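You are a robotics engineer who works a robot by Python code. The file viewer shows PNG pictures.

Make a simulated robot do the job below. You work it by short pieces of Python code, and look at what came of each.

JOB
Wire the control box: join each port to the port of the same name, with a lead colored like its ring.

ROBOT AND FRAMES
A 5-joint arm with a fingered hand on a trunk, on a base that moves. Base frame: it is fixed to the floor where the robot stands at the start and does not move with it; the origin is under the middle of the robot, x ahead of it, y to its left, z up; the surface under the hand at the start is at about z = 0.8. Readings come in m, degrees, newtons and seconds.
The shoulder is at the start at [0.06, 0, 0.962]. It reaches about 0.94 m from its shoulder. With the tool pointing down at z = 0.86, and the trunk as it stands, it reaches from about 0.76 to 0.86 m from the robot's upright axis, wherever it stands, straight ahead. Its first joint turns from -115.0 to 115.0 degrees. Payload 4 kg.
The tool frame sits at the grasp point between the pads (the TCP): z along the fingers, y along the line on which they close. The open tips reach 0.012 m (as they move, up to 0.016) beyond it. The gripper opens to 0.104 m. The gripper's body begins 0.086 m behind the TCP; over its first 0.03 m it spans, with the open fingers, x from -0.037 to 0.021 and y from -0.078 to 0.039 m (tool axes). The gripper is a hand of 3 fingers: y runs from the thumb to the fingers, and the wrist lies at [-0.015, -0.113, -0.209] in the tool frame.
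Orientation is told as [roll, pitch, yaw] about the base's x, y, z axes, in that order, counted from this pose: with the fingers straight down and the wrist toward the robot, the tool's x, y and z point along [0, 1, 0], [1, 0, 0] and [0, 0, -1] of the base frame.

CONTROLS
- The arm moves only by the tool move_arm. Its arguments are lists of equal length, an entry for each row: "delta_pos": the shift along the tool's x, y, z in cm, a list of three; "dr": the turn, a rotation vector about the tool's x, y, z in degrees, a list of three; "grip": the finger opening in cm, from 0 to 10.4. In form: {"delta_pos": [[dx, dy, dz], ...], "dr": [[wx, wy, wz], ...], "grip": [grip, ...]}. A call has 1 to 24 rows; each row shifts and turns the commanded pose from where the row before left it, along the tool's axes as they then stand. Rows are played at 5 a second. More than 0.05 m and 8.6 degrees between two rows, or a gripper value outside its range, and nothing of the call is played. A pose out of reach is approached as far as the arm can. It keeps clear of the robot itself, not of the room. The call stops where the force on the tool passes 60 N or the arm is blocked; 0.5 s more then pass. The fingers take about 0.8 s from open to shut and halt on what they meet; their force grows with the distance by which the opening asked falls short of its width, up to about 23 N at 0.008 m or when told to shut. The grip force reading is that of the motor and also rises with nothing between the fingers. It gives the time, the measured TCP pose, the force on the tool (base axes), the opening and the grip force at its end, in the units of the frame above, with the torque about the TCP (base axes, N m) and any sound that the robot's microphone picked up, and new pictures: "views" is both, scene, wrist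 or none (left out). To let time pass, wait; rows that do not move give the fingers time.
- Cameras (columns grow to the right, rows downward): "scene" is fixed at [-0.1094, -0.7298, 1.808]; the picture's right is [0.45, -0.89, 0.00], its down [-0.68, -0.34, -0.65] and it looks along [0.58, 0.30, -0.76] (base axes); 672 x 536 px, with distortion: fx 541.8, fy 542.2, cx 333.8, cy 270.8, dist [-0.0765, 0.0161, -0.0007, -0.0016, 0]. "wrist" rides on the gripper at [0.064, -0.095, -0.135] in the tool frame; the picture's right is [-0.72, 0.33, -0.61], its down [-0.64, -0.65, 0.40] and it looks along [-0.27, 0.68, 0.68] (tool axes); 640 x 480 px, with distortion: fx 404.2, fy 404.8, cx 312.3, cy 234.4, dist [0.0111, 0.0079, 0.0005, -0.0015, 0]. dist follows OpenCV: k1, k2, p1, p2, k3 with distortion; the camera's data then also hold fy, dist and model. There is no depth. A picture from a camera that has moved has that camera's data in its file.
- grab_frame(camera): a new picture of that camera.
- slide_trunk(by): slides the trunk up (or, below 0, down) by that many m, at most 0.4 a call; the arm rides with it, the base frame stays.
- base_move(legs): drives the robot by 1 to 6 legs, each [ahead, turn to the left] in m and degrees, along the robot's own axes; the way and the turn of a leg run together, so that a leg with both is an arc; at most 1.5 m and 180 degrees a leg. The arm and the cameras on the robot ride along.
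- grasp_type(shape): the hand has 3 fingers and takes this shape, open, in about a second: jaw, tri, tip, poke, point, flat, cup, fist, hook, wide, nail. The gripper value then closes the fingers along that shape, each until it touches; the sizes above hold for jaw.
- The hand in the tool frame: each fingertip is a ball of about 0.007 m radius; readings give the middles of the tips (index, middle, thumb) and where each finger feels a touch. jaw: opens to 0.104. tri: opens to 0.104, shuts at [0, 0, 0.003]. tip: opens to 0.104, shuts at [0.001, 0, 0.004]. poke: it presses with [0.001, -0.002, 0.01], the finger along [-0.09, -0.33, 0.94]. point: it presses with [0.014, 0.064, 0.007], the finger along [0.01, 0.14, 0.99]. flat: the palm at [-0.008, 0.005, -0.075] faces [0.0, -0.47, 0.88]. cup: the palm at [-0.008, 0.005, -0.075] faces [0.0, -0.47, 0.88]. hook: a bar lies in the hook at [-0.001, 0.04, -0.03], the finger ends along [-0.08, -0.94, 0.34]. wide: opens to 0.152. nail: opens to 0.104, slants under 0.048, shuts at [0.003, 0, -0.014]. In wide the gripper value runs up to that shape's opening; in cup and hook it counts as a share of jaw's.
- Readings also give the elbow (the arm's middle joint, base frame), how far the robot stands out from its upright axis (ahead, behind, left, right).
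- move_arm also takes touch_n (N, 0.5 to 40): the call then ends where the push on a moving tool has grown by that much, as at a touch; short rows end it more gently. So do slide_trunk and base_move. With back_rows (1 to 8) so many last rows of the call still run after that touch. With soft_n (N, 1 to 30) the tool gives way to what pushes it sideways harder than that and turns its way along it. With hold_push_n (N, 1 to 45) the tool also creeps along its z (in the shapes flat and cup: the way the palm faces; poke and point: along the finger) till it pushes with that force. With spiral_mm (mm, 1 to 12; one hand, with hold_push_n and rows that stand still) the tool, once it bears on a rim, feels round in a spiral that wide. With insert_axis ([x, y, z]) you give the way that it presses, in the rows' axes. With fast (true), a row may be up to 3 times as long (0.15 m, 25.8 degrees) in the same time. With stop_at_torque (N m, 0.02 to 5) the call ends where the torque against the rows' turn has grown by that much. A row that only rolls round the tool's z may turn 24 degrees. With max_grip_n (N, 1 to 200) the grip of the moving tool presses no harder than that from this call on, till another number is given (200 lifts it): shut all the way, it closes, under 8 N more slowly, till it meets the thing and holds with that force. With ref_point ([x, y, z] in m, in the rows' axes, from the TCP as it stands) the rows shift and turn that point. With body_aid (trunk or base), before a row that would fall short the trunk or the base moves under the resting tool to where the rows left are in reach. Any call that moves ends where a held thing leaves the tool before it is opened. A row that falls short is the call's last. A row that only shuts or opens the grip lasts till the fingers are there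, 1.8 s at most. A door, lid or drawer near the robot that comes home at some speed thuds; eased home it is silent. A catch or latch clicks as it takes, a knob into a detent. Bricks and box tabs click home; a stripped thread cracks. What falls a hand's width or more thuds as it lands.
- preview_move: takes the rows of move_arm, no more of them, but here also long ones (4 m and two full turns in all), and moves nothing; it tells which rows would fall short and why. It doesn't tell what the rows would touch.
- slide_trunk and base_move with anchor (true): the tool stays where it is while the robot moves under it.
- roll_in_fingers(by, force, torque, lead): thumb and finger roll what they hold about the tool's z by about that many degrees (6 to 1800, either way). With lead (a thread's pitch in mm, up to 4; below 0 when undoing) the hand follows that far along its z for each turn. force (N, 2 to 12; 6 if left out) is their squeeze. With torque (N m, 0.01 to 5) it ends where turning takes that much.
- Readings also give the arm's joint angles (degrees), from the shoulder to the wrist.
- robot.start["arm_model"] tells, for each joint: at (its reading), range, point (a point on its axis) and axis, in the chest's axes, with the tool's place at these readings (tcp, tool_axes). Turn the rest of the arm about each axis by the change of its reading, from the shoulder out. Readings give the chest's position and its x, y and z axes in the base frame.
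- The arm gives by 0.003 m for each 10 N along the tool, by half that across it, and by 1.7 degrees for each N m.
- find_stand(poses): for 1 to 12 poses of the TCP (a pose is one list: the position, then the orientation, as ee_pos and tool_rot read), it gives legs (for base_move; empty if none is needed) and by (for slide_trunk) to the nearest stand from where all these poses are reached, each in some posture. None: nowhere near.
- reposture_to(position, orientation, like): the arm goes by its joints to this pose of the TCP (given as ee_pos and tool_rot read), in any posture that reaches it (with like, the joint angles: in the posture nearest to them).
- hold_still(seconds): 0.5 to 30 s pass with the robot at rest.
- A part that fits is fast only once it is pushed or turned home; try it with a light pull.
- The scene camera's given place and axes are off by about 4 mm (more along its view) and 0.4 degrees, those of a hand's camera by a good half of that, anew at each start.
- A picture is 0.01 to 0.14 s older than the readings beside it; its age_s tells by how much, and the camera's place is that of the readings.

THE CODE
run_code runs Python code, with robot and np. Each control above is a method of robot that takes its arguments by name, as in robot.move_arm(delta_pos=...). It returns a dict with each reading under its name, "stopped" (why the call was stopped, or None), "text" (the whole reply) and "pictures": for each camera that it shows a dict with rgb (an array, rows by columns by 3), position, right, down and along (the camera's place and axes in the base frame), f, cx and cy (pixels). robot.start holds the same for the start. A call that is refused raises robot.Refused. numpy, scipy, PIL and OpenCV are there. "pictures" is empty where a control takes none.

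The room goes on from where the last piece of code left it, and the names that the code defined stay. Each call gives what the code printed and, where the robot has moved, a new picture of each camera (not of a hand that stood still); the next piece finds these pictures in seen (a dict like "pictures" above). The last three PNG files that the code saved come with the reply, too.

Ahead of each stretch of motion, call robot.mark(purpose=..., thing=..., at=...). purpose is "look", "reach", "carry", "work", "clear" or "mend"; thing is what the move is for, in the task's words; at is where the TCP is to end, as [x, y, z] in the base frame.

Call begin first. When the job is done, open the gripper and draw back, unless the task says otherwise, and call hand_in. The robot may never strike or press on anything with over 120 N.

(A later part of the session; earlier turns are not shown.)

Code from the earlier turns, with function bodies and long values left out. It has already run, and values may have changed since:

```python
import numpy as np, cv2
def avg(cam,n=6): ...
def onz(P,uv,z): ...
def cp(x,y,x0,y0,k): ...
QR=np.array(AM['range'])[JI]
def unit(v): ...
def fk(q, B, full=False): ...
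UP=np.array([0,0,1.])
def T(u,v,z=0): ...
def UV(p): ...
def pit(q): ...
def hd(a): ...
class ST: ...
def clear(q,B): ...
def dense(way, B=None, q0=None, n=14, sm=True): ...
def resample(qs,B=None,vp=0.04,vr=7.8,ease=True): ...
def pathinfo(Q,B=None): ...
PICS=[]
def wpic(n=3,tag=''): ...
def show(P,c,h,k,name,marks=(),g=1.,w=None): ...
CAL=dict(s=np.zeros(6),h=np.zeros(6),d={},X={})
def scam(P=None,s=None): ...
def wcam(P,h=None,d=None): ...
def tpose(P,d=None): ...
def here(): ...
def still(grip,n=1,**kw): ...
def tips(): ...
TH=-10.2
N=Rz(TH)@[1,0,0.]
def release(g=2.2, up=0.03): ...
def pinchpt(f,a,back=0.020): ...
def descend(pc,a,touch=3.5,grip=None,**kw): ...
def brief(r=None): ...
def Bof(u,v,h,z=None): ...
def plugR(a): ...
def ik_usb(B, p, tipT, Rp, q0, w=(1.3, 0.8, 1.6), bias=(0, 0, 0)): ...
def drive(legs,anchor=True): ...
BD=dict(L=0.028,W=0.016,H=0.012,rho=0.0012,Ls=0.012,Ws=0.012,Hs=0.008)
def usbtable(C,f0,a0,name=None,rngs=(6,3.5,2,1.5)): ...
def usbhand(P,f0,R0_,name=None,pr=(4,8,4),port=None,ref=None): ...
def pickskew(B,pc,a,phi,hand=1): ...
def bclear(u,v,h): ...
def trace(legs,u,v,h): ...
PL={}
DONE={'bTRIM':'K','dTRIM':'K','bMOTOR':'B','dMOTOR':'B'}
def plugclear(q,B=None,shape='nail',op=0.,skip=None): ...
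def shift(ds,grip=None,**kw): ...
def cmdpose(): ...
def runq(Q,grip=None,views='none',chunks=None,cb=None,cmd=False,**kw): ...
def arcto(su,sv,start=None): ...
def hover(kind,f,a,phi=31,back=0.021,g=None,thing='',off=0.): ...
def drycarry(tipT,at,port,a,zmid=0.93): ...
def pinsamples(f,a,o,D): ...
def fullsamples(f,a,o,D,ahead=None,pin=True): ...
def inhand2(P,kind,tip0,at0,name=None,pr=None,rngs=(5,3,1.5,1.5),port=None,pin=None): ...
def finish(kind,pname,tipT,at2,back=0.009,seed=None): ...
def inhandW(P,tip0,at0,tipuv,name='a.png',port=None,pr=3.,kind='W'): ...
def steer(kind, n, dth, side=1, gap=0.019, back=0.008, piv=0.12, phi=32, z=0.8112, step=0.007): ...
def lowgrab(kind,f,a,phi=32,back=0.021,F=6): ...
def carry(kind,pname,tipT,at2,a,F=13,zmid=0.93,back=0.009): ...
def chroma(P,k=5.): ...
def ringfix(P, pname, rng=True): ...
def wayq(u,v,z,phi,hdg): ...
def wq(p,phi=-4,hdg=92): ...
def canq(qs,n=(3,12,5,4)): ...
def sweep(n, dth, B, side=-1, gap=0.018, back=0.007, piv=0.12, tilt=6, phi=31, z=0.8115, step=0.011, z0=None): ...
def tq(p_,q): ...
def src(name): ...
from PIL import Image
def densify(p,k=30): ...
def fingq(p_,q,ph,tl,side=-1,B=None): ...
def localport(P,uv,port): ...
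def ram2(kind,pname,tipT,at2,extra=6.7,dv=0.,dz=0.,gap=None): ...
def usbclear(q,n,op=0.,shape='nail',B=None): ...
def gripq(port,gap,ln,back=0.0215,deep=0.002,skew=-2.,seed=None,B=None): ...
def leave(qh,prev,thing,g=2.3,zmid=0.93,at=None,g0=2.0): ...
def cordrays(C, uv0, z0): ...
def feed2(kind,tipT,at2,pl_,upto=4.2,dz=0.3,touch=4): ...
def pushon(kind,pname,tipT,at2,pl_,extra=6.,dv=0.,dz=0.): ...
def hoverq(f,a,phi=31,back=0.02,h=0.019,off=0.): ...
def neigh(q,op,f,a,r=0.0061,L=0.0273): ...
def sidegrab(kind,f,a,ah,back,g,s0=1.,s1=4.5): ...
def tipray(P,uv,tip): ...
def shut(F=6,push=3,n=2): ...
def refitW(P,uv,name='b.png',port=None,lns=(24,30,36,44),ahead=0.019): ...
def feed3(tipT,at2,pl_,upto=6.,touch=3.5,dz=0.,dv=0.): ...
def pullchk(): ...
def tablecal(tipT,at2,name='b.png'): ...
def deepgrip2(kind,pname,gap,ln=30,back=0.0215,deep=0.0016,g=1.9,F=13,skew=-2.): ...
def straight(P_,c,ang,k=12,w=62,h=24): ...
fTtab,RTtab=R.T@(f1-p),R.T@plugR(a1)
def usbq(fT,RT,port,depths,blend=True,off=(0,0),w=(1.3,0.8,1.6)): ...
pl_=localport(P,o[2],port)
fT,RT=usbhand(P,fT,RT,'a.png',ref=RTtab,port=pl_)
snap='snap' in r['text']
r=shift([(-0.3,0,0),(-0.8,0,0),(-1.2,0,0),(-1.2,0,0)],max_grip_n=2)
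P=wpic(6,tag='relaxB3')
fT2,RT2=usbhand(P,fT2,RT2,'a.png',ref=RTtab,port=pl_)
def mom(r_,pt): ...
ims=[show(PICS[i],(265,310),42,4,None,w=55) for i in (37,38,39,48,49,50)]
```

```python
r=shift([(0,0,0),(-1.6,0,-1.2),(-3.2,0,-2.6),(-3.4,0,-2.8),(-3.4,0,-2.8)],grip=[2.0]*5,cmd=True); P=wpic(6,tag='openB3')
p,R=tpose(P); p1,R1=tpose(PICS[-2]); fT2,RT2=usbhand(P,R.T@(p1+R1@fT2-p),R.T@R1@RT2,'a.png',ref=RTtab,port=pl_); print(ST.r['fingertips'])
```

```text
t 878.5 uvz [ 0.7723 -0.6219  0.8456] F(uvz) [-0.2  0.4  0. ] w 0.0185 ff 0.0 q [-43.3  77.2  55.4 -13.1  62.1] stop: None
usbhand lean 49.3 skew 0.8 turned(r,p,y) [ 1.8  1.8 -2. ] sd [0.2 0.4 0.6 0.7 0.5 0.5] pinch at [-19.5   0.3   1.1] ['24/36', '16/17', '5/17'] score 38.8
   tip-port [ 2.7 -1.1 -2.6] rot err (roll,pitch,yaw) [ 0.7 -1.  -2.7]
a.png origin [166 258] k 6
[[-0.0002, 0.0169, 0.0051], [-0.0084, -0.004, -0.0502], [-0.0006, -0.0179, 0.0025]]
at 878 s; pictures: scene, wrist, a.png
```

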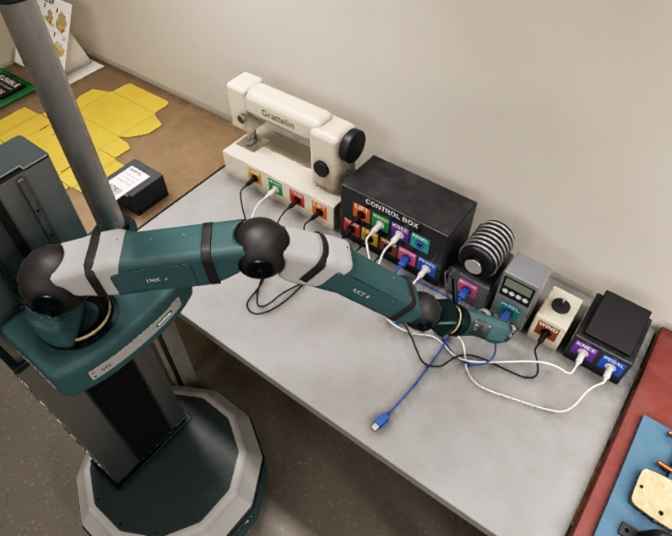

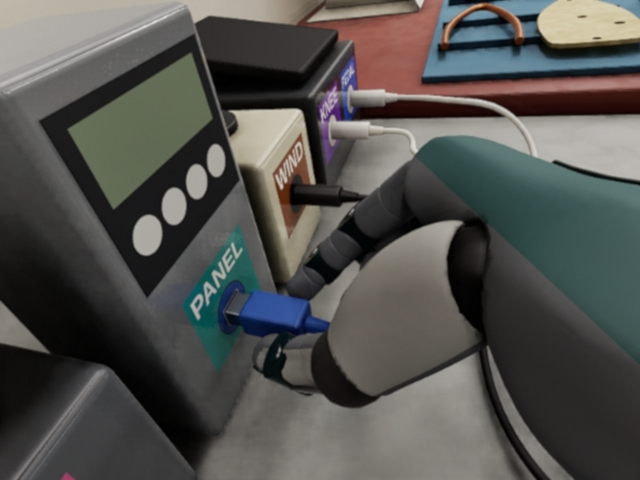

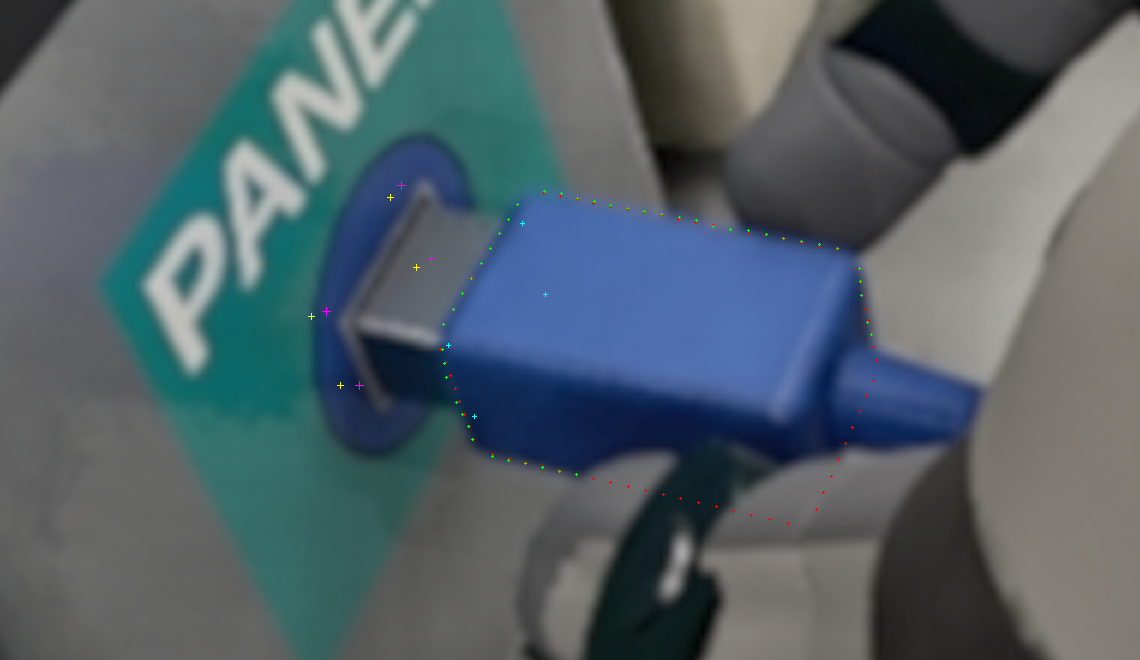

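```python
r=still(0,3,max_grip_n=15); brief(); P=wpic(6,tag='regripB3'); fT2,RT2=usbhand(P,fT2,RT2,'a.png',ref=RTtab,port=pl_); print(ST.r['fingertips'],mom(ST.r,pl_))
```

```text
t 880.5 uvz [ 0.7721 -0.6221  0.846 ] F(uvz) [-1.3 -3.2  0.5] w 0.0106 ff 15.5 q [-43.3  77.1  55.6 -13.1  62.2] stop: None
   | meanF(uvz) [ 0.1 -0.6  0. ]
   | touch: [[0.003, 0.008, 0.0049], -, [0.0005, -0.0078, 0.0031]]
usbhand lean 50.0 skew -3.3 turned(r,p,y) [0.4 2.6 2.1] sd [0.2 0.4 0.6 0.8 0.6 0.5] pinch at [-19.1   1.    0.4] ['23/36', '16/17', '5/17'] score 35.9
   tip-port [3.9 0.9 0.6] rot err (roll,pitch,yaw) [-0.8 -0.2  1.2]
a.png origin [162 255] k 6
[[0.0033, 0.0117, 0.0046], [-0.0092, -0.0029, -0.0585], [0.0001, -0.013, 0.0025]] ('F', array([-1.3, -3.2,  0.5]), 'M@mouth', array([0.02 , 0.028, 0.04 ]))
at 881 s; pictures: scene, wrist, a.png
```

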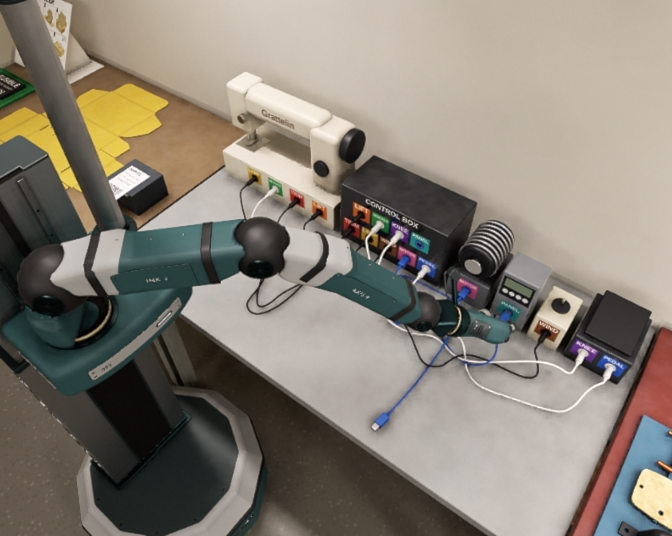

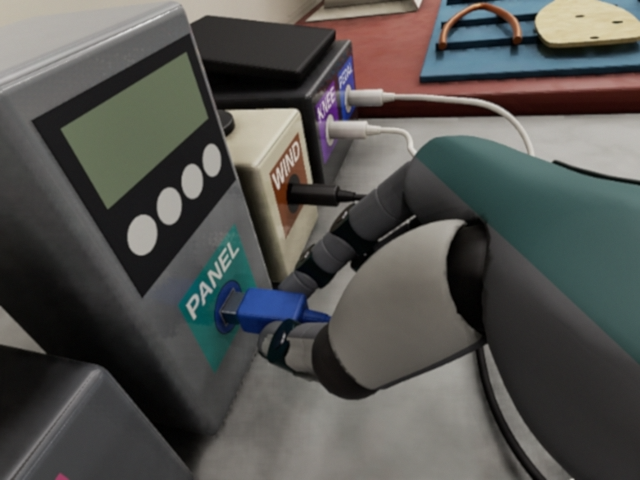

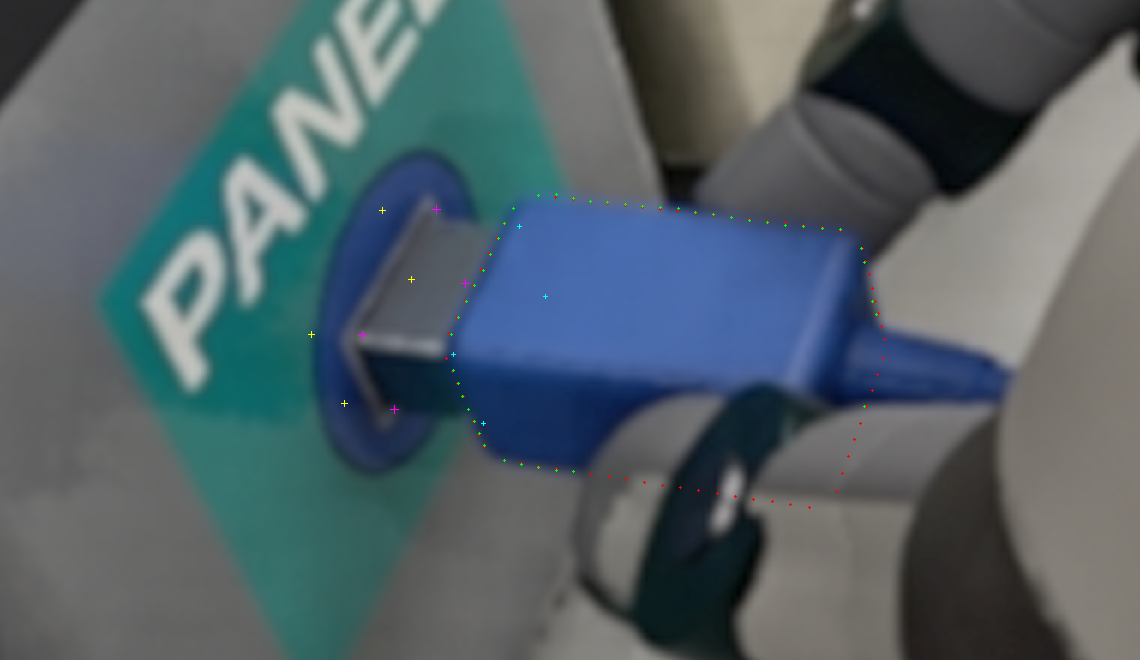

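```python
robot.mark(purpose='work',thing='blue lead plug into the PANEL port of the panel unit',at=[float(x) for x in here()[0]+N*0.010])
u0=UV(here()[0])[0]
r=shift([(u,0,0.1*u) for u in (1.2,2.8,4.4,6.0)],touch_n=8,cmd=True); print(mom(ST.r,pl_),ST.r['fingertips'])
P=wpic(6,tag='slideB3'); fT2,RT2=usbhand(P,fT2,RT2,'a.png',ref=RTtab,port=pl_)
```

```text
t 882.1 uvz [ 0.7765 -0.6202  0.8452] F(uvz) [-5.3 -0.7  0. ] w 0.0098 ff 14.9 q [-43.4  77.6  54.2 -11.7  62.8] stop: stopped in row 4: the force on the tool changed by as much as was asked
   | touch: [[0.0032, 0.008, 0.0046], -, [0.0015, -0.0078, 0.0036]]
('F', array([-5.3, -0.7,  0. ]), 'M@mouth', array([ 0.026,  0.026, -0.052])) [[0.0033, 0.0117, 0.0046], [-0.009, -0.0025, -0.0591], [0.0002, -0.0124, 0.0034]]
usbhand lean 50.6 skew -2.5 turned(r,p,y) [0.4 3.1 1.3] sd [0.3 0.4 0.6 0.9 0.7 0.6] pinch at [-18.4   0.7   0.2] ['23/36', '12/17', '4/17'] score 34.6
   tip-port [ 7.1  1.  -0.8] rot err (roll,pitch,yaw) [-0.   0.3  0.3]
a.png origin [163 255] k 6
at 882 s; pictures: scene, wrist, a.png
```

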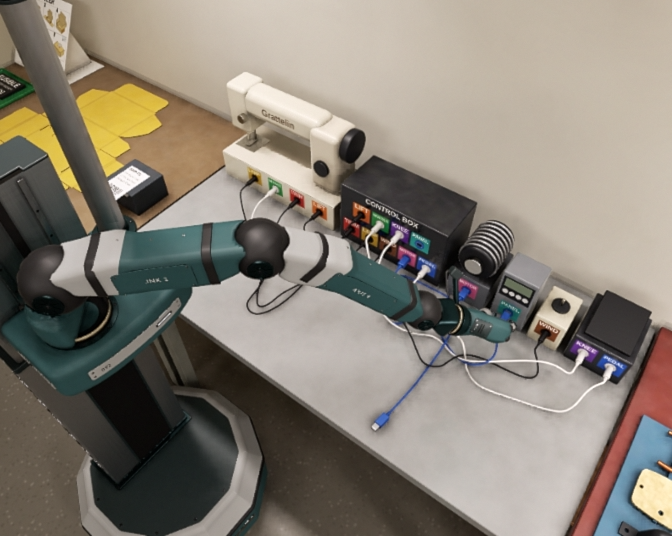

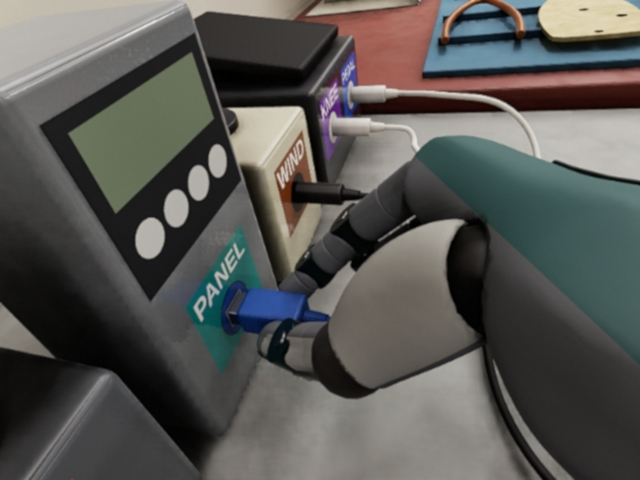

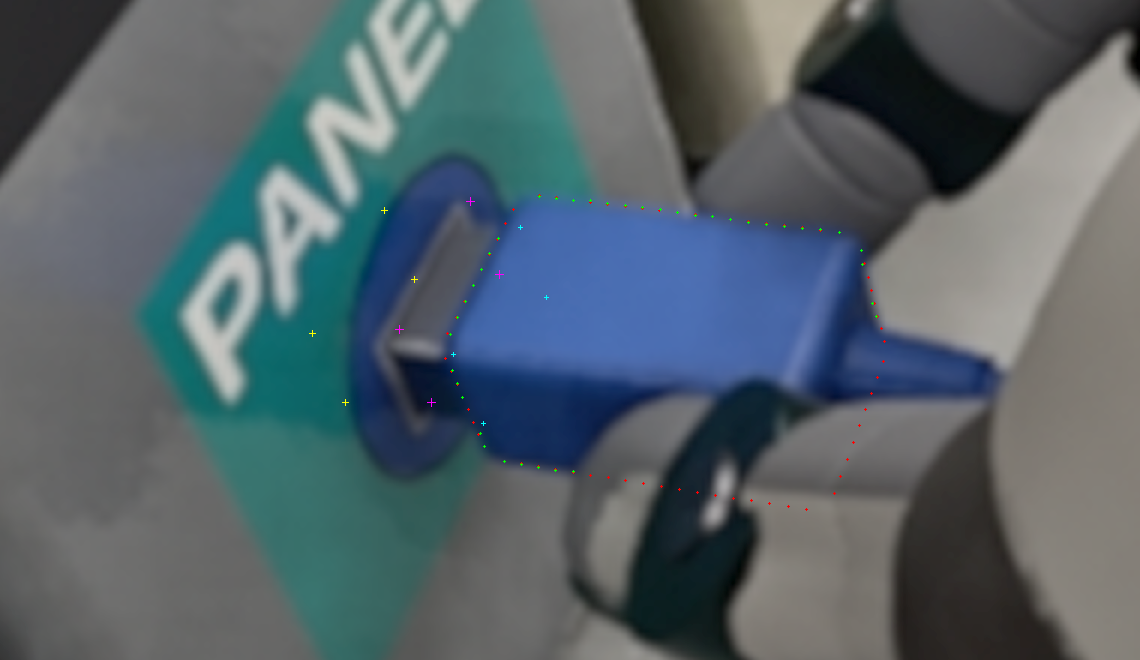

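```python
r=shift([(u,0.3,0.1*u) for u in (2,4,6,7.8,9.3)],touch_n=13,max_grip_n=17,cmd=True); snap='snap' in r['text']; print(mom(ST.r,pl_),ST.r['fingertips'])
if snap: pullchk(); DONE['dPANEL']='B'
P=wpic(6,tag='homeB3'); show(P,(260,310),45,6,'a.png',w=75,g=.75); print(snap)
```

```text
t 883.6 uvz [ 0.7818 -0.622   0.8472] F(uvz) [-13.6  -1.8   0.1] w 0.0106 ff 16.9 q [-43.9  78.3  51.8  -8.8  63.5] stop: None
   | touch: [[0.0014, 0.0083, 0.0041], -, [0.0003, -0.0075, 0.0027]]
   | heard: snap
('F', array([-13.6,  -1.8,   0.1]), 'M@mouth', array([-0.037,  0.031, -0.003])) [[0.0015, 0.0116, 0.0038], [-0.009, -0.0025, -0.0591], [0.0002, -0.0124, 0.0034]]
t 884.8 uvz [ 0.7795 -0.6195  0.8473] F(uvz) [ 6.  -2.4  1. ] w 0.0103 ff 17.2 q [-43.6  77.6  54.1 -11.6  62.9] stop: None
   | meanF(uvz) [ 4.1 -2.8 -0.1]
   | touch: [[0.0011, 0.0079, 0.0035], -, [0.0017, -0.0077, 0.0028]]
a.png origin 185 265 k 6
True
at 885 s; pictures: scene, wrist, a.png
```

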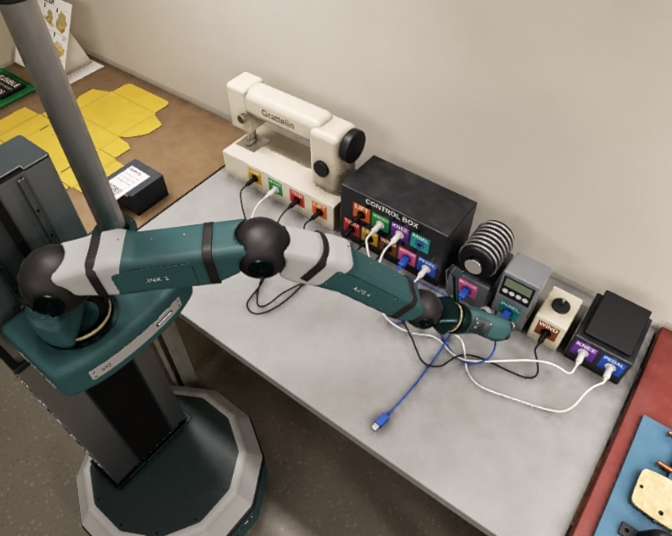

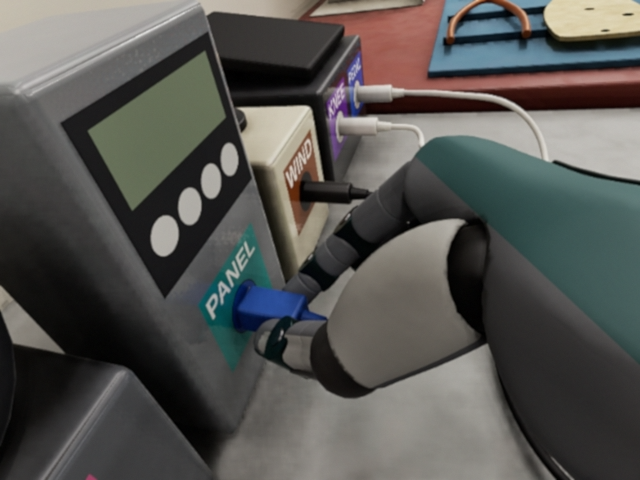

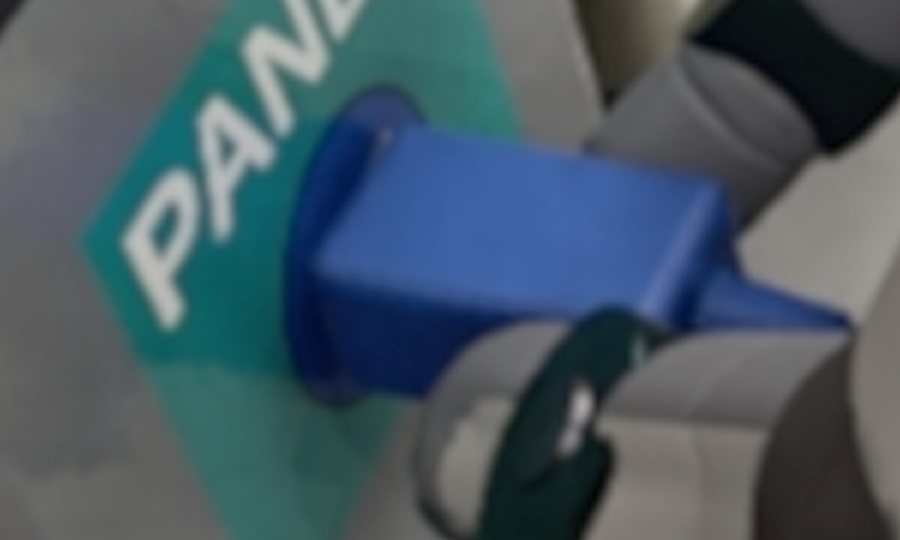

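```python
C=avg('scene',12); show(C,(440,375),70,6,'a.png',w=100); Cs=scam(C)
show(C,(382,419),18,20,'b.png',w=24)
```

```text
a.png origin 340 305 k 6
b.png origin 358 401 k 20
at 885 s; pictures: a.png, b.png
```

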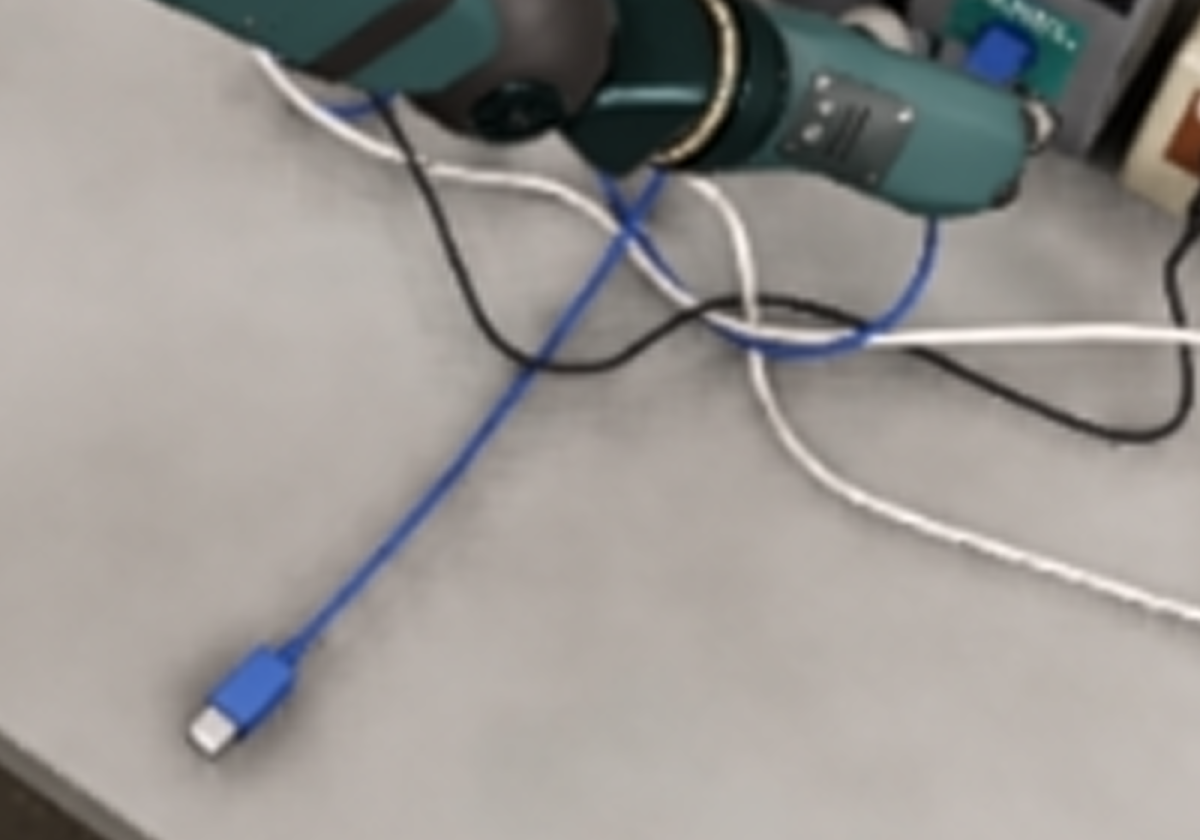

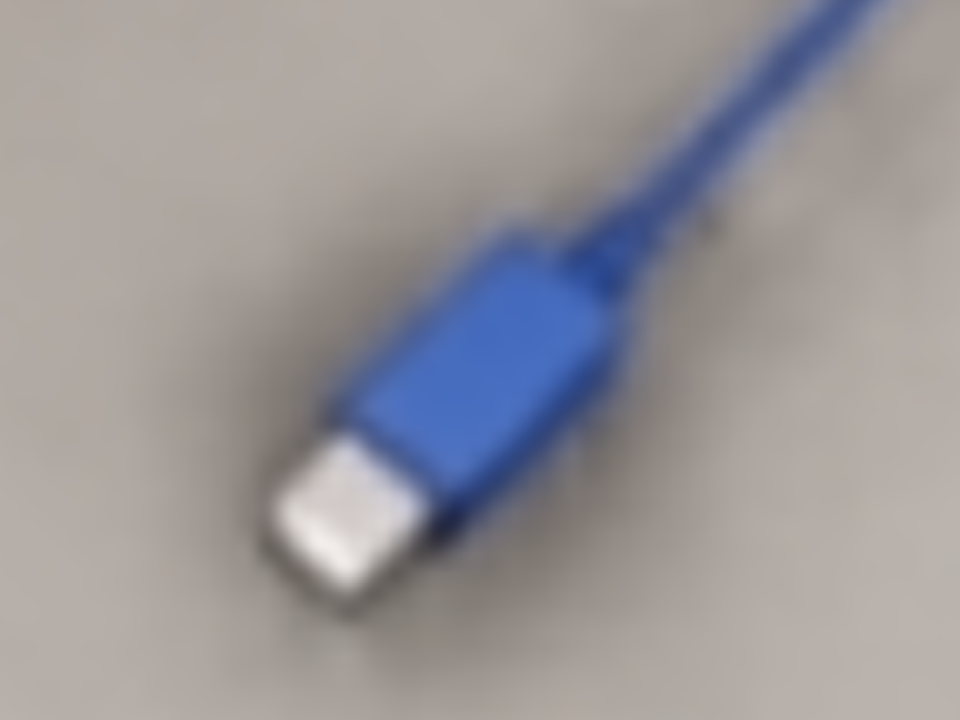

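```python
pf=np.ravel(onz(Cs,cp(400,458,358,401,20),0.814)); pr_=np.ravel(onz(Cs,cp(565,275,358,401,20),0.814)); print(UV(pf),UV(pr_),np.linalg.norm(pf-pr_))
f,a=usbtable(Cs,pf,unit(pf-pr_),name=None,rngs=(2,1.5,1)); print(UV(f),hd(a)-TH); PL['B2a']=(f,a)
for uv in [(300,645),(380,560),(460,465),(535,365),(590,285),(630,228),(660,175)]: print(UV(np.ravel(onz(Cs,cp(*uv,340,305,6),0.803))).round(3))
pc=pinchpt(f,a,0.018)
for su,sv in ((0.18,-0.04),(0.185,-0.08),(0.19,-0.12),(0.195,-0.16),(0.2,-0.2)):
    B=Bof(su,sv+0.06,-90.)
    for phi in (44,48):
        q_,e,sk=pickskew(B,pc,a,phi); print(su,sv,phi,q_.round(),round(e,2),round(sk,1))
print(QR)
port=CAL['X']['bPANEL']; tipU=fTtab+RTtab[:,0]*BD['Ls']
for su,sv,h in ((0.19,0.18,-24),(0.2,0.16,-24),(0.2,0.13,-60),(0.19,0.1,-90),(0.2,0.1,-90),(0.22,0.13,-24),(0.17,0.15,-60),(0.15,0.17,-60)):
    B=Bof(su-0.06*np.cos(np.radians(h)),sv-0.06*np.sin(np.radians(h)),h)
    for d in (0.,0.012):
        q,ep,eo=ik_usb(B,port+N*d,tipU,RTtab,np.array([h+43,70,60,0,60.])); print(su,sv,h,d,q.round(),round(ep,1),eo.round(1),np.round(clear(q,B),3),plugclear(q,B,shape='tip'),'base',bclear(*UV(B[:3])[:2],h).round(3))
```

```text
[ 0.4272 -0.5323  0.814 ] [ 0.453  -0.5344  0.814 ] 0.02592223762520828
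usbtable front [ 0.328  -0.5988  0.8073] moved [1.8 0.7] hd 163.4 ['35/36', '7/17', '13/17'] score 45.1
[ 0.4289 -0.5313  0.8073] 173.58142961960866
[ 0.466 -0.536  0.803]
[ 0.509 -0.54   0.803]
[ 0.556 -0.543  0.803]
[ 0.607 -0.543  0.803]
[ 0.647 -0.542  0.803]
[ 0.677 -0.541  0.803]
[ 0.705 -0.538  0.803]
0.18 -0.04 44 [ -32.   95.   12.  111. -131.] 29.57 2.7
0.18 -0.04 48 [ -33.   95.   12.  111. -129.] 33.19 1.3
0.185 -0.08 44 [ -34.   94.   17.  115. -127.] 15.65 2.7
0.185 -0.08 48 [ -34.   95.   17.  115. -125.] 19.37 1.4
0.19 -0.12 44 [ -37.   91.   27.  115. -124.] 3.66 2.9
0.19 -0.12 48 [ -37.   92.   26.  115. -121.] 7.53 1.7
0.195 -0.16 44 [ -39.   83.   47.  106. -122.] 0.0 4.7
0.195 -0.16 48 [ -39.   87.   40.  111. -119.] 0.0 2.8
0.2 -0.2 44 [ -42.   75.   62.   98. -122.] 0.0 7.7
0.2 -0.2 48 [ -42.   78.   58.  102. -119.] 0.0 5.8
[[-112.  112.]
 [ -18.  155.]
 [   2.  147.]
 [-115.  115.]
 [-172.  172.]]
0.19 0.18 -24 0.0 [ 23.  64.  68. -10.  61.] 0.0 [ 0.1 -0.2  0.1] [0.052 5.   ] (np.float64(0.0184), 't1', 'bKNEE') base [0.012]
0.19 0.18 -24 0.012 [22. 66. 65. -8. 62.] 0.0 [ 0.3 -0.7  0.4] [0.041 5.   ] (np.float64(0.0161), 't1', 'bKNEE') base [0.012]
0.2 0.16 -24 0.0 [ 22.  61.  75. -14.  61.] 0.0 [ 0.2 -0.6  0.3] [0.053 5.   ] (np.float64(0.0184), 't1', 'bKNEE') base [0.004]
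0.2 0.16 -24 0.012 [ 22.  62.  72. -12.  62.] 0.0 [ 0.4 -1.1  0.6] [0.041 6.   ] (np.float64(0.0162), 't1', 'bKNEE') base [0.004]
0.2 0.13 -60 0.0 [-15.  58.  81. -18.  63.] 0.0 [ 0.7 -1.9  1.1] [0.053 6.   ] (np.float64(0.0187), 't1', 'bKNEE') base [-0.02]
0.2 0.13 -60 0.012 [-16.  60.  78. -17.  63.] 0.0 [ 0.9 -2.3  1.4] [0.041 6.   ] (np.float64(0.0166), 't1', 'bKNEE') base [-0.02]
0.19 0.1 -90 0.0 [-47.  57.  85. -21.  65.] 0.0 [ 1.5 -3.5  2.2] [0.053 6.   ] (np.float64(0.0192), 't1', 'bKNEE') base [-0.035]
0.19 0.1 -90 0.012 [-48.  58.  82. -20.  65.] 0.0 [ 1.7 -3.9  2.5] [0.041 6.   ] (np.float64(0.0173), 't1', 'bKNEE') base [-0.035]
0.2 0.1 -90 0.0 [-47.  56.  87. -22.  64.] 0.0 [ 1.3 -3.1  1.9] [0.053 6.   ] (np.float64(0.0191), 't1', 'bKNEE') base [-0.045]
0.2 0.1 -90 0.012 [-47.  57.  84. -21.  65.] 0.0 [ 1.6 -3.5  2.2] [0.041 6.   ] (np.float64(0.0171), 't1', 'bKNEE') base [-0.045]
0.22 0.13 -24 0.0 [ 22.  56.  85. -19.  62.] 0.0 [ 0.4 -1.   0.6] [0.053 5.   ] (np.float64(0.0185), 't1', 'bKNEE') base [-0.01]
0.22 0.13 -24 0.012 [ 21.  58.  83. -18.  62.] 0.0 [ 0.6 -1.5  0.9] [0.041 6.   ] (np.float64(0.0163), 't1', 'bKNEE') base [-0.01]
0.17 0.15 -60 0.0 [-16.  64.  70. -12.  63.] 0.0 [ 0.9 -2.2  1.3] [0.053 6.   ] (np.float64(0.0188), 't1', 'bKNEE') base [0.]
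0.17 0.15 -60 0.012 [-16.  65.  67. -11.  64.] 0.0 [ 1.1 -2.7  1.6] [0.041 6.   ] (np.float64(0.0167), 't1', 'bKNEE') base [0.]
0.15 0.17 -60 0.0 [-16.  68.  60.  -7.  63.] 0.0 [ 0.9 -2.2  1.3] [0.053 6.   ] (np.float64(0.0188), 't1', 'bKNEE') base [0.]
0.15 0.17 -60 0.012 [-16.  70.  56.  -5.  64.] 0.0 [ 1.1 -2.6  1.6] [0.041 6.   ] (np.float64(0.0167), 't1', 'bKNEE') base [0.]
at 885 s; pictures: none, as the robot has not moved
```

```python
from scipy.optimize import minimize
hp=np.array([0.52,-0.335])
def shof(tr): return tr[:,:2]+0.06*np.c_[np.cos(np.radians(tr[:,2])),np.sin(np.radians(tr[:,2]))]
def route(start,target,x0,hp=hp):
    def legs(x): return [[x[0],x[1]*100],[x[2],x[3]*100]] if len(x)==4 else [[x[0],x[1]*100],[0,x[4]*100],[x[2],x[3]*100]]
    def cost(x):
        tr=trace(legs(x),*start); sh=shof(tr); c=bclear(*tr.T); d=np.linalg.norm(sh-hp,axis=1)
        return 3e3*np.sum((sh[-1]-target)**2)*10+3e4*np.sum(np.minimum(c-0.014,0)**2)+1e4*np.sum(np.maximum(d-0.655,0)**2)+sum(abs(l[0])*2+abs(l[1])/100 for l in legs(x))
    r=minimize(cost,x0,method='Nelder-Mead',options=dict(maxiter=4000,xatol=1e-4,fatol=1e-5)); L=np.round(legs(r.x),3).tolist(); tr=trace(L,*start); sh=shof(tr)
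    print('legs',L,'end',tr[-1].round(3),'shoulder',sh[-1].round(3),'clear %.3f maxd %.3f cost %.2f'%(bclear(*tr.T).min(),np.linalg.norm(sh-hp,axis=1).max(),r.fun)); return L
for sv,su in ((-0.165,0.185),(-0.165,0.195),(-0.165,0.205)):
    lg,en=arcto(su,sv); B=Bof(*en); print(pickskew(B,pc,a,47))
    for x0 in ([-0.34,0.2,0.06,0.4],[-0.34,0.2,0.06,0.,0.4]): route(en,np.array([0.183,0.18]),np.array(x0))
```

```text
arc [0.125 2.81 ] end [  0.183  -0.105 -87.614] clear 0.038 err 0.0
(array([ -38.1801,   86.0249,   40.869 ,  110.4945, -119.6633]), np.float64(2.1012971729211887e-11), np.float64(4.6687847963241325))
legs [[-0.349, 25.395], [0.046, 42.881]] end [  0.126   0.2   -19.338] shoulder [0.183 0.18 ] clear 0.000 maxd 0.649 cost 24.99
legs [[-0.352, 24.877], [0.0, 32.515], [0.044, -0.113]] end [  0.131   0.21  -30.335] shoulder [0.183 0.18 ] clear 0.000 maxd 0.655 cost 24.89
arc [0.125 7.487] end [  0.188  -0.105 -82.937] clear 0.038 err 0.0
(array([ -32.5222,   84.4012,   44.3207,  108.6665, -119.6633]), np.float64(9.370510194467477e-13), np.float64(3.688141181170778))
legs [[-0.355, 18.503], [0.052, 45.249]] end [  0.126   0.2   -19.185] shoulder [0.183 0.18 ] clear 0.000 maxd 0.655 cost 24.97
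legs [[-0.284, 36.208], [0.0, 63.048], [0.059, -0.494]] end [ 0.126  0.164 15.825] shoulder [0.183 0.18 ] clear 0.014 maxd 0.636 cost 1.69
arc [ 0.127 12.142] end [  0.193  -0.106 -78.282] clear 0.038 err 0.0
(array([ -26.8595,   82.9859,   47.3611,  107.0414, -119.6633]), np.float64(5.789108101758312e-13), np.float64(2.68056391793624))
legs [[-0.271, 25.828], [0.07, 99.896]] end [ 0.142  0.135 47.442] shoulder [0.183 0.18 ] clear 0.013 maxd 0.615 cost 1.95
legs [[-0.294, 24.949], [0.0, 63.717], [0.052, -0.167]] end [ 0.124  0.169 10.217] shoulder [0.183 0.18 ] clear 0.014 maxd 0.637 cost 1.58
at 885 s; pictures: none, as the robot has not moved
```

```python
Qr=release(); p1=fk(Qr[-1],ST.B)[0]; pe=T(0.545,-0.555,0.905)
Q=np.r_[Qr,resample(dense([(p1-N*0.06+UP*0.05,pit(Qr[-1])+6,Qr[-1][4]-10),(pe,180.,-40.)],q0=Qr[-1]))]; pathinfo(Q[4:]); print(len(Q),Q[-1].round())
robot.mark(purpose='clear',thing='blue lead in the PANEL port of the panel unit',at=[float(x) for x in pe])
r=runq(Q,grip=[2.4]*4+[2.9]*(len(Q)-4),cmd=True); brief(); P=wpic(5,tag='parkB4'); Image.fromarray(P['rgb']).save('a.png')
C=avg('scene',8); show(C,(470,320),75,5,'b.png',w=125)
if not r['stopped']:
    lg,en=arcto(0.205,-0.168)
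    robot.mark(purpose='reach',thing='other plug of the blue lead for PANEL',at=[float(x) for x in pe])
    r=drive([lg],anchor=True); P=wpic(5,tag='parkB4b')
```

```text
rows 17 min clear 0.077 part 5 row 0 qmin [-42.  57.  46. -13. -40.] qmax [-37.  69.  73.  68.  60.]
21 [-37.  66.  46.  68. -40.]
t 889.4 uvz [ 0.545  -0.5538  0.9056] F(uvz) [ 1.  -0.1 -0.4] w 0.0279 ff 0.2 q [-36.8  66.2  46.3  67.8 -40.4] stop: None
b.png origin 345 245 k 5
arc [ 0.13  11.935] end [  0.193  -0.109 -78.489] clear 0.038 err 0.0
t 892.9 uvz [ 0.5456 -0.553   0.906 ] F(uvz) [ 0.3 -0.4  0.5] w 0.0279 ff 0.1 q [-30.6  44.7  88.   47.2 -34.5] stop: None
centre [ 0.195 -0.107  1.139] hd -78.5 shoulder [ 0.207 -0.166  1.139]
at 893 s; pictures: scene, wrist, a.png, b.png
```

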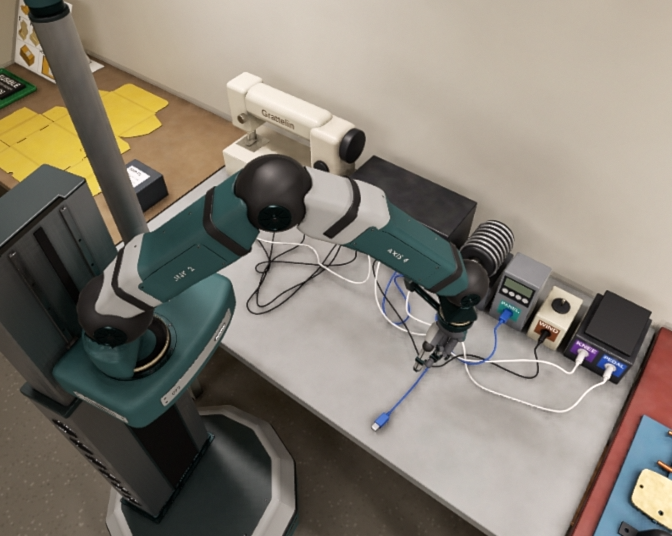

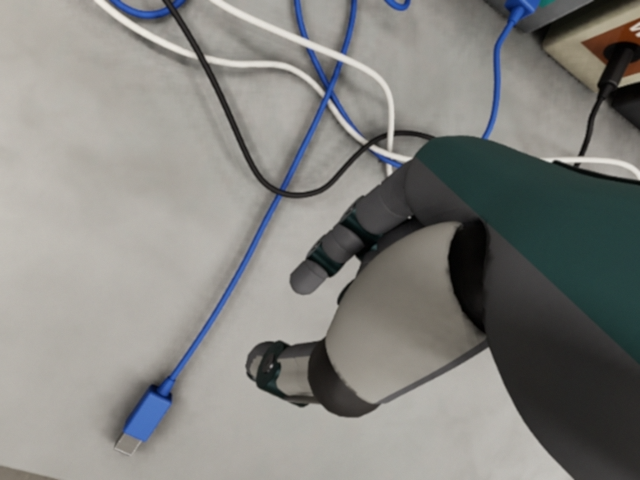

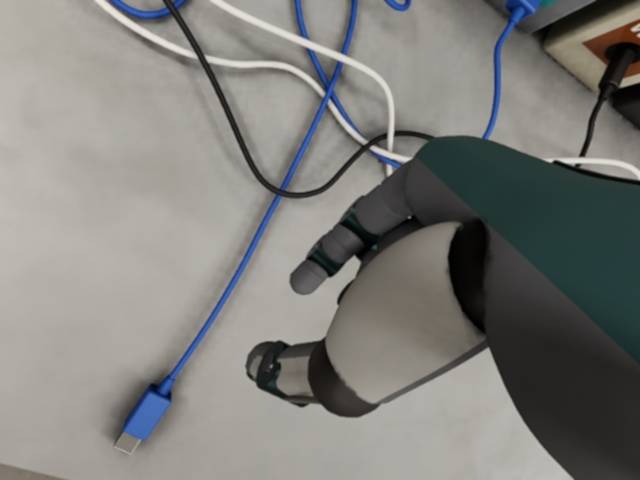

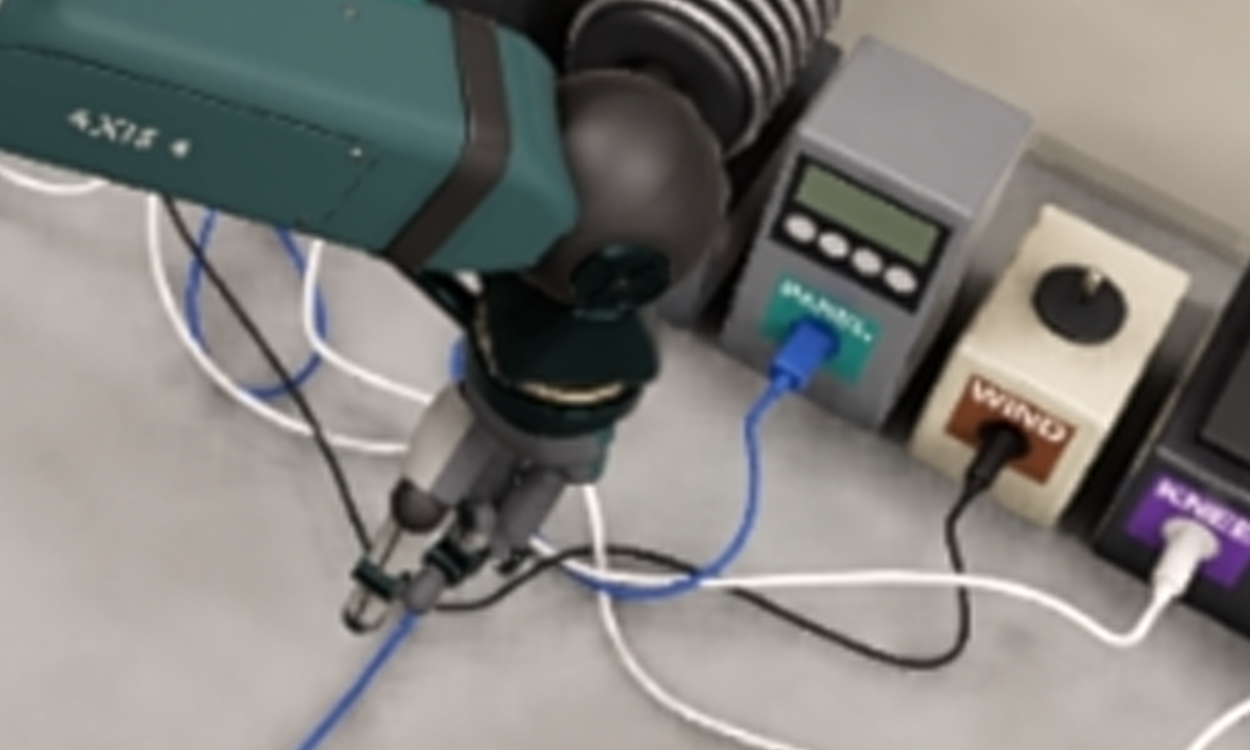

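```python
f,a=usbtable(wcam(P),f,a,name='a.png'); print(UV(f),hd(a)-TH)
qh,ah,q_=hoverq(f,a,phi=47,back=0.0185,h=0.014); ph=fk(qh,ST.B)[0]
Q=resample(dense([(ph+UP*0.05+N*0.005,pit(qh)-2,qh[4]+5),(ph,pit(qh),qh[4])]),vp=0.025); pathinfo(Q)
robot.mark(purpose='reach',thing='other plug of the blue lead for PANEL',at=[float(x) for x in fk(q_,ST.B)[0]])
r=runq(Q,grip=[2.9]*len(Q)); brief(); P=wpic(5,tag='pregraspB4'); f,a=usbtable(wcam(P),f,a,name='b.png'); print(UV(f),hd(a)-TH, UV(tips()[0]),UV(tips()[2]))
```

```text
usbtable front [ 0.3273 -0.5981  0.8073] moved [-0.7  0.7] hd 162.6 ['33/36', '12/17', '11/17'] score 48.6
a.png origin [ 56 368] k 6
[ 0.428  -0.5307  0.8073] 172.79558150836144
skew 3.3 e 0.0 [ -27.   83.   48.  106. -120.]
rows 15 min clear 0.035 part 6 row 14 qmin [ -31.   46.   50.   50. -120.] qmax [-27.  80.  86. 107. -38.]
t 897.0 uvz [ 0.4488 -0.5331  0.8245] F(uvz) [-0.2 -0.8  0.4] w 0.0279 ff 0.1 q [ -27.2   80.6   50.1  106.8 -119.7] stop: None
usbtable front [ 0.3269 -0.5987  0.8072] moved [-0.4 -0.6] hd 162.7 ['18/36', '16/17', '7/17'] score 36.5
b.png origin [183 275] k 6
[ 0.4277 -0.5314  0.8072] 172.909807719348 [ 0.4476 -0.512   0.8218] [ 0.4446 -0.5558  0.8232]
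at 897 s; pictures: scene, wrist, a.png, b.png
```

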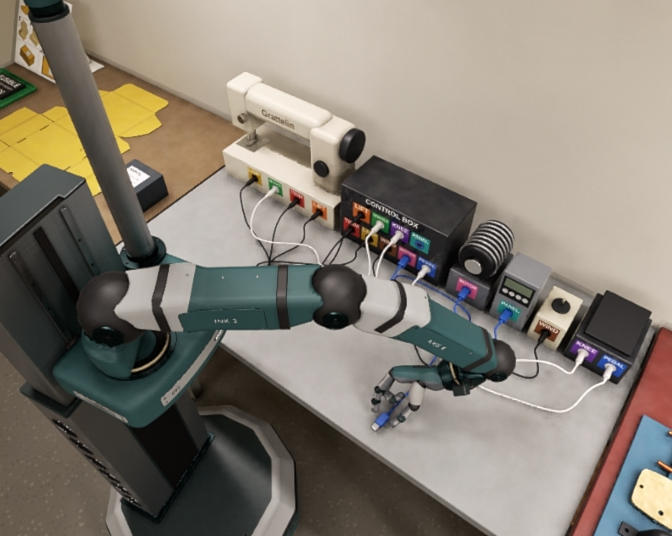

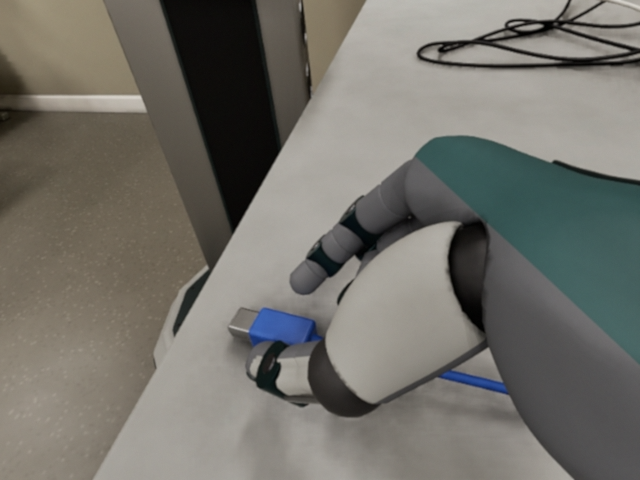

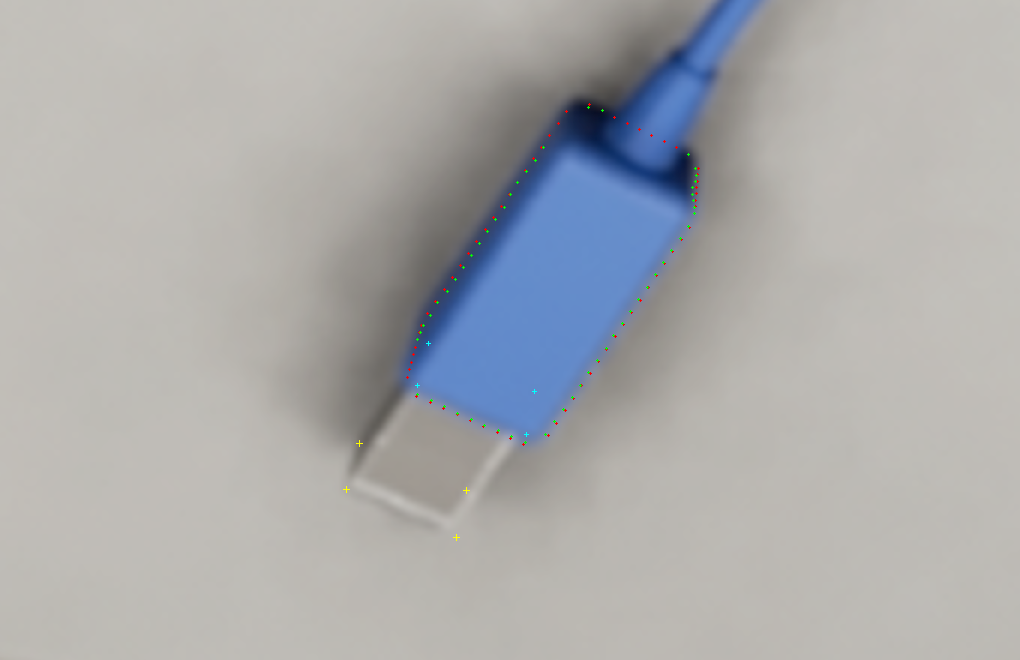

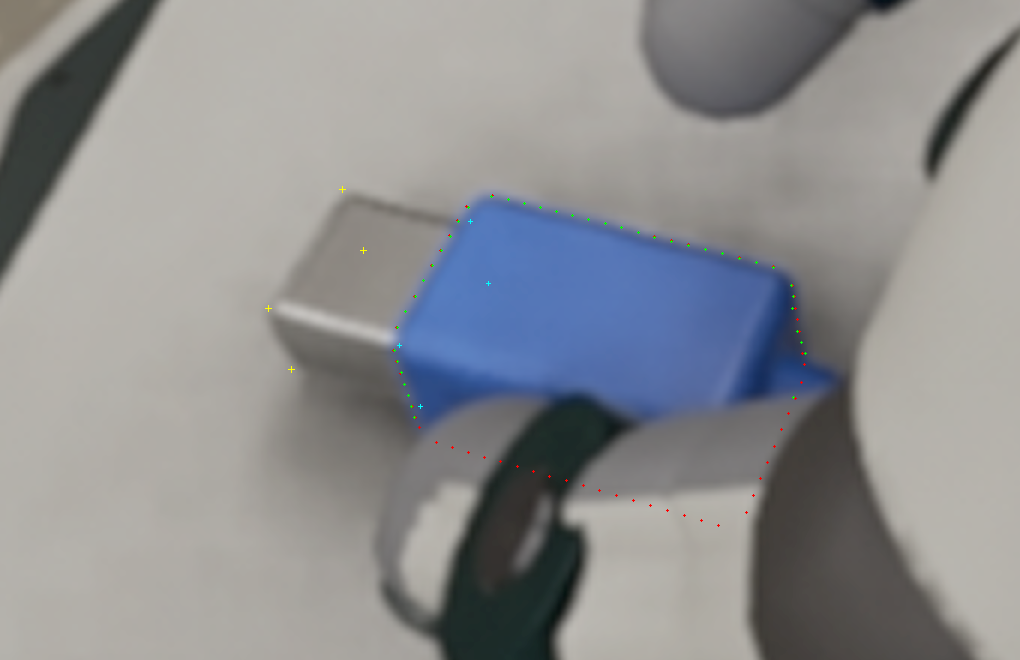

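```python
pc=pinchpt(f,a,0.0195)
dzz=descend(pc,ah,touch=3.5)
if dzz<0.003:
    shut(F=10,push=4)
P=wpic(5,tag='gripB4'); p,R=tpose(P); m_=tips()[[0,2]].mean(0); f0=np.r_[(m_+ah*0.019)[:2],0.8073]
f1,a1=usbtable(wcam(P),f0,unit(ah+a),name=None); fTtab,RTtab=R.T@(f1-p),R.T@plugR(a1)
fT,RT=usbhand(P,fTtab,RTtab,'a.png')
```

```text
t 899.3 uvz [ 0.451  -0.5345  0.811 ] F(uvz) [ 0.2 -0.6  1.9] w 0.0306 ff 0.1 q [ -27.2   82.9   47.6  106.9 -119.6] stop: stopped in row 9: the force on the tool changed by as much as was asked
   | touch: [-, -, [-0.0054, -0.0237, 0.0127]]
tips-pc mm [[7.1, 19.6, 0.2], [-4.1, -22.0, 0.8]] lean 47.1
t 901.4 uvz [ 0.4507 -0.5337  0.8119] F(uvz) [0.1 0.1 3. ] w 0.0122 ff 8.3 q [ -27.3   83.1   47.3  107.  -119.6] stop: None
   | meanF(uvz) [-0.  -0.   2.4]
   | touch: [[0.0003, 0.0086, 0.0047], -, [0.0001, -0.009, 0.0054]]
[[0.3492, -0.5918, 0.8098], [0.3423, -0.6165, 0.8114]]
usbtable front [ 0.3277 -0.5979  0.8074] moved [0.3 2.1] hd 162.9 ['22/36', '17/17', '6/17'] score 39.2
usbhand lean 47.0 skew 1.7 turned(r,p,y) [ 0.9 -0.1  0.1] sd [0.3 0.4 0.6 0.7 0.6 0.4] pinch at [-18.5  -0.    1.4] ['22/36', '17/17', '5/17'] score 40.0
a.png origin [165 255] k 6
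at 901 s; pictures: scene, wrist, a.png
```

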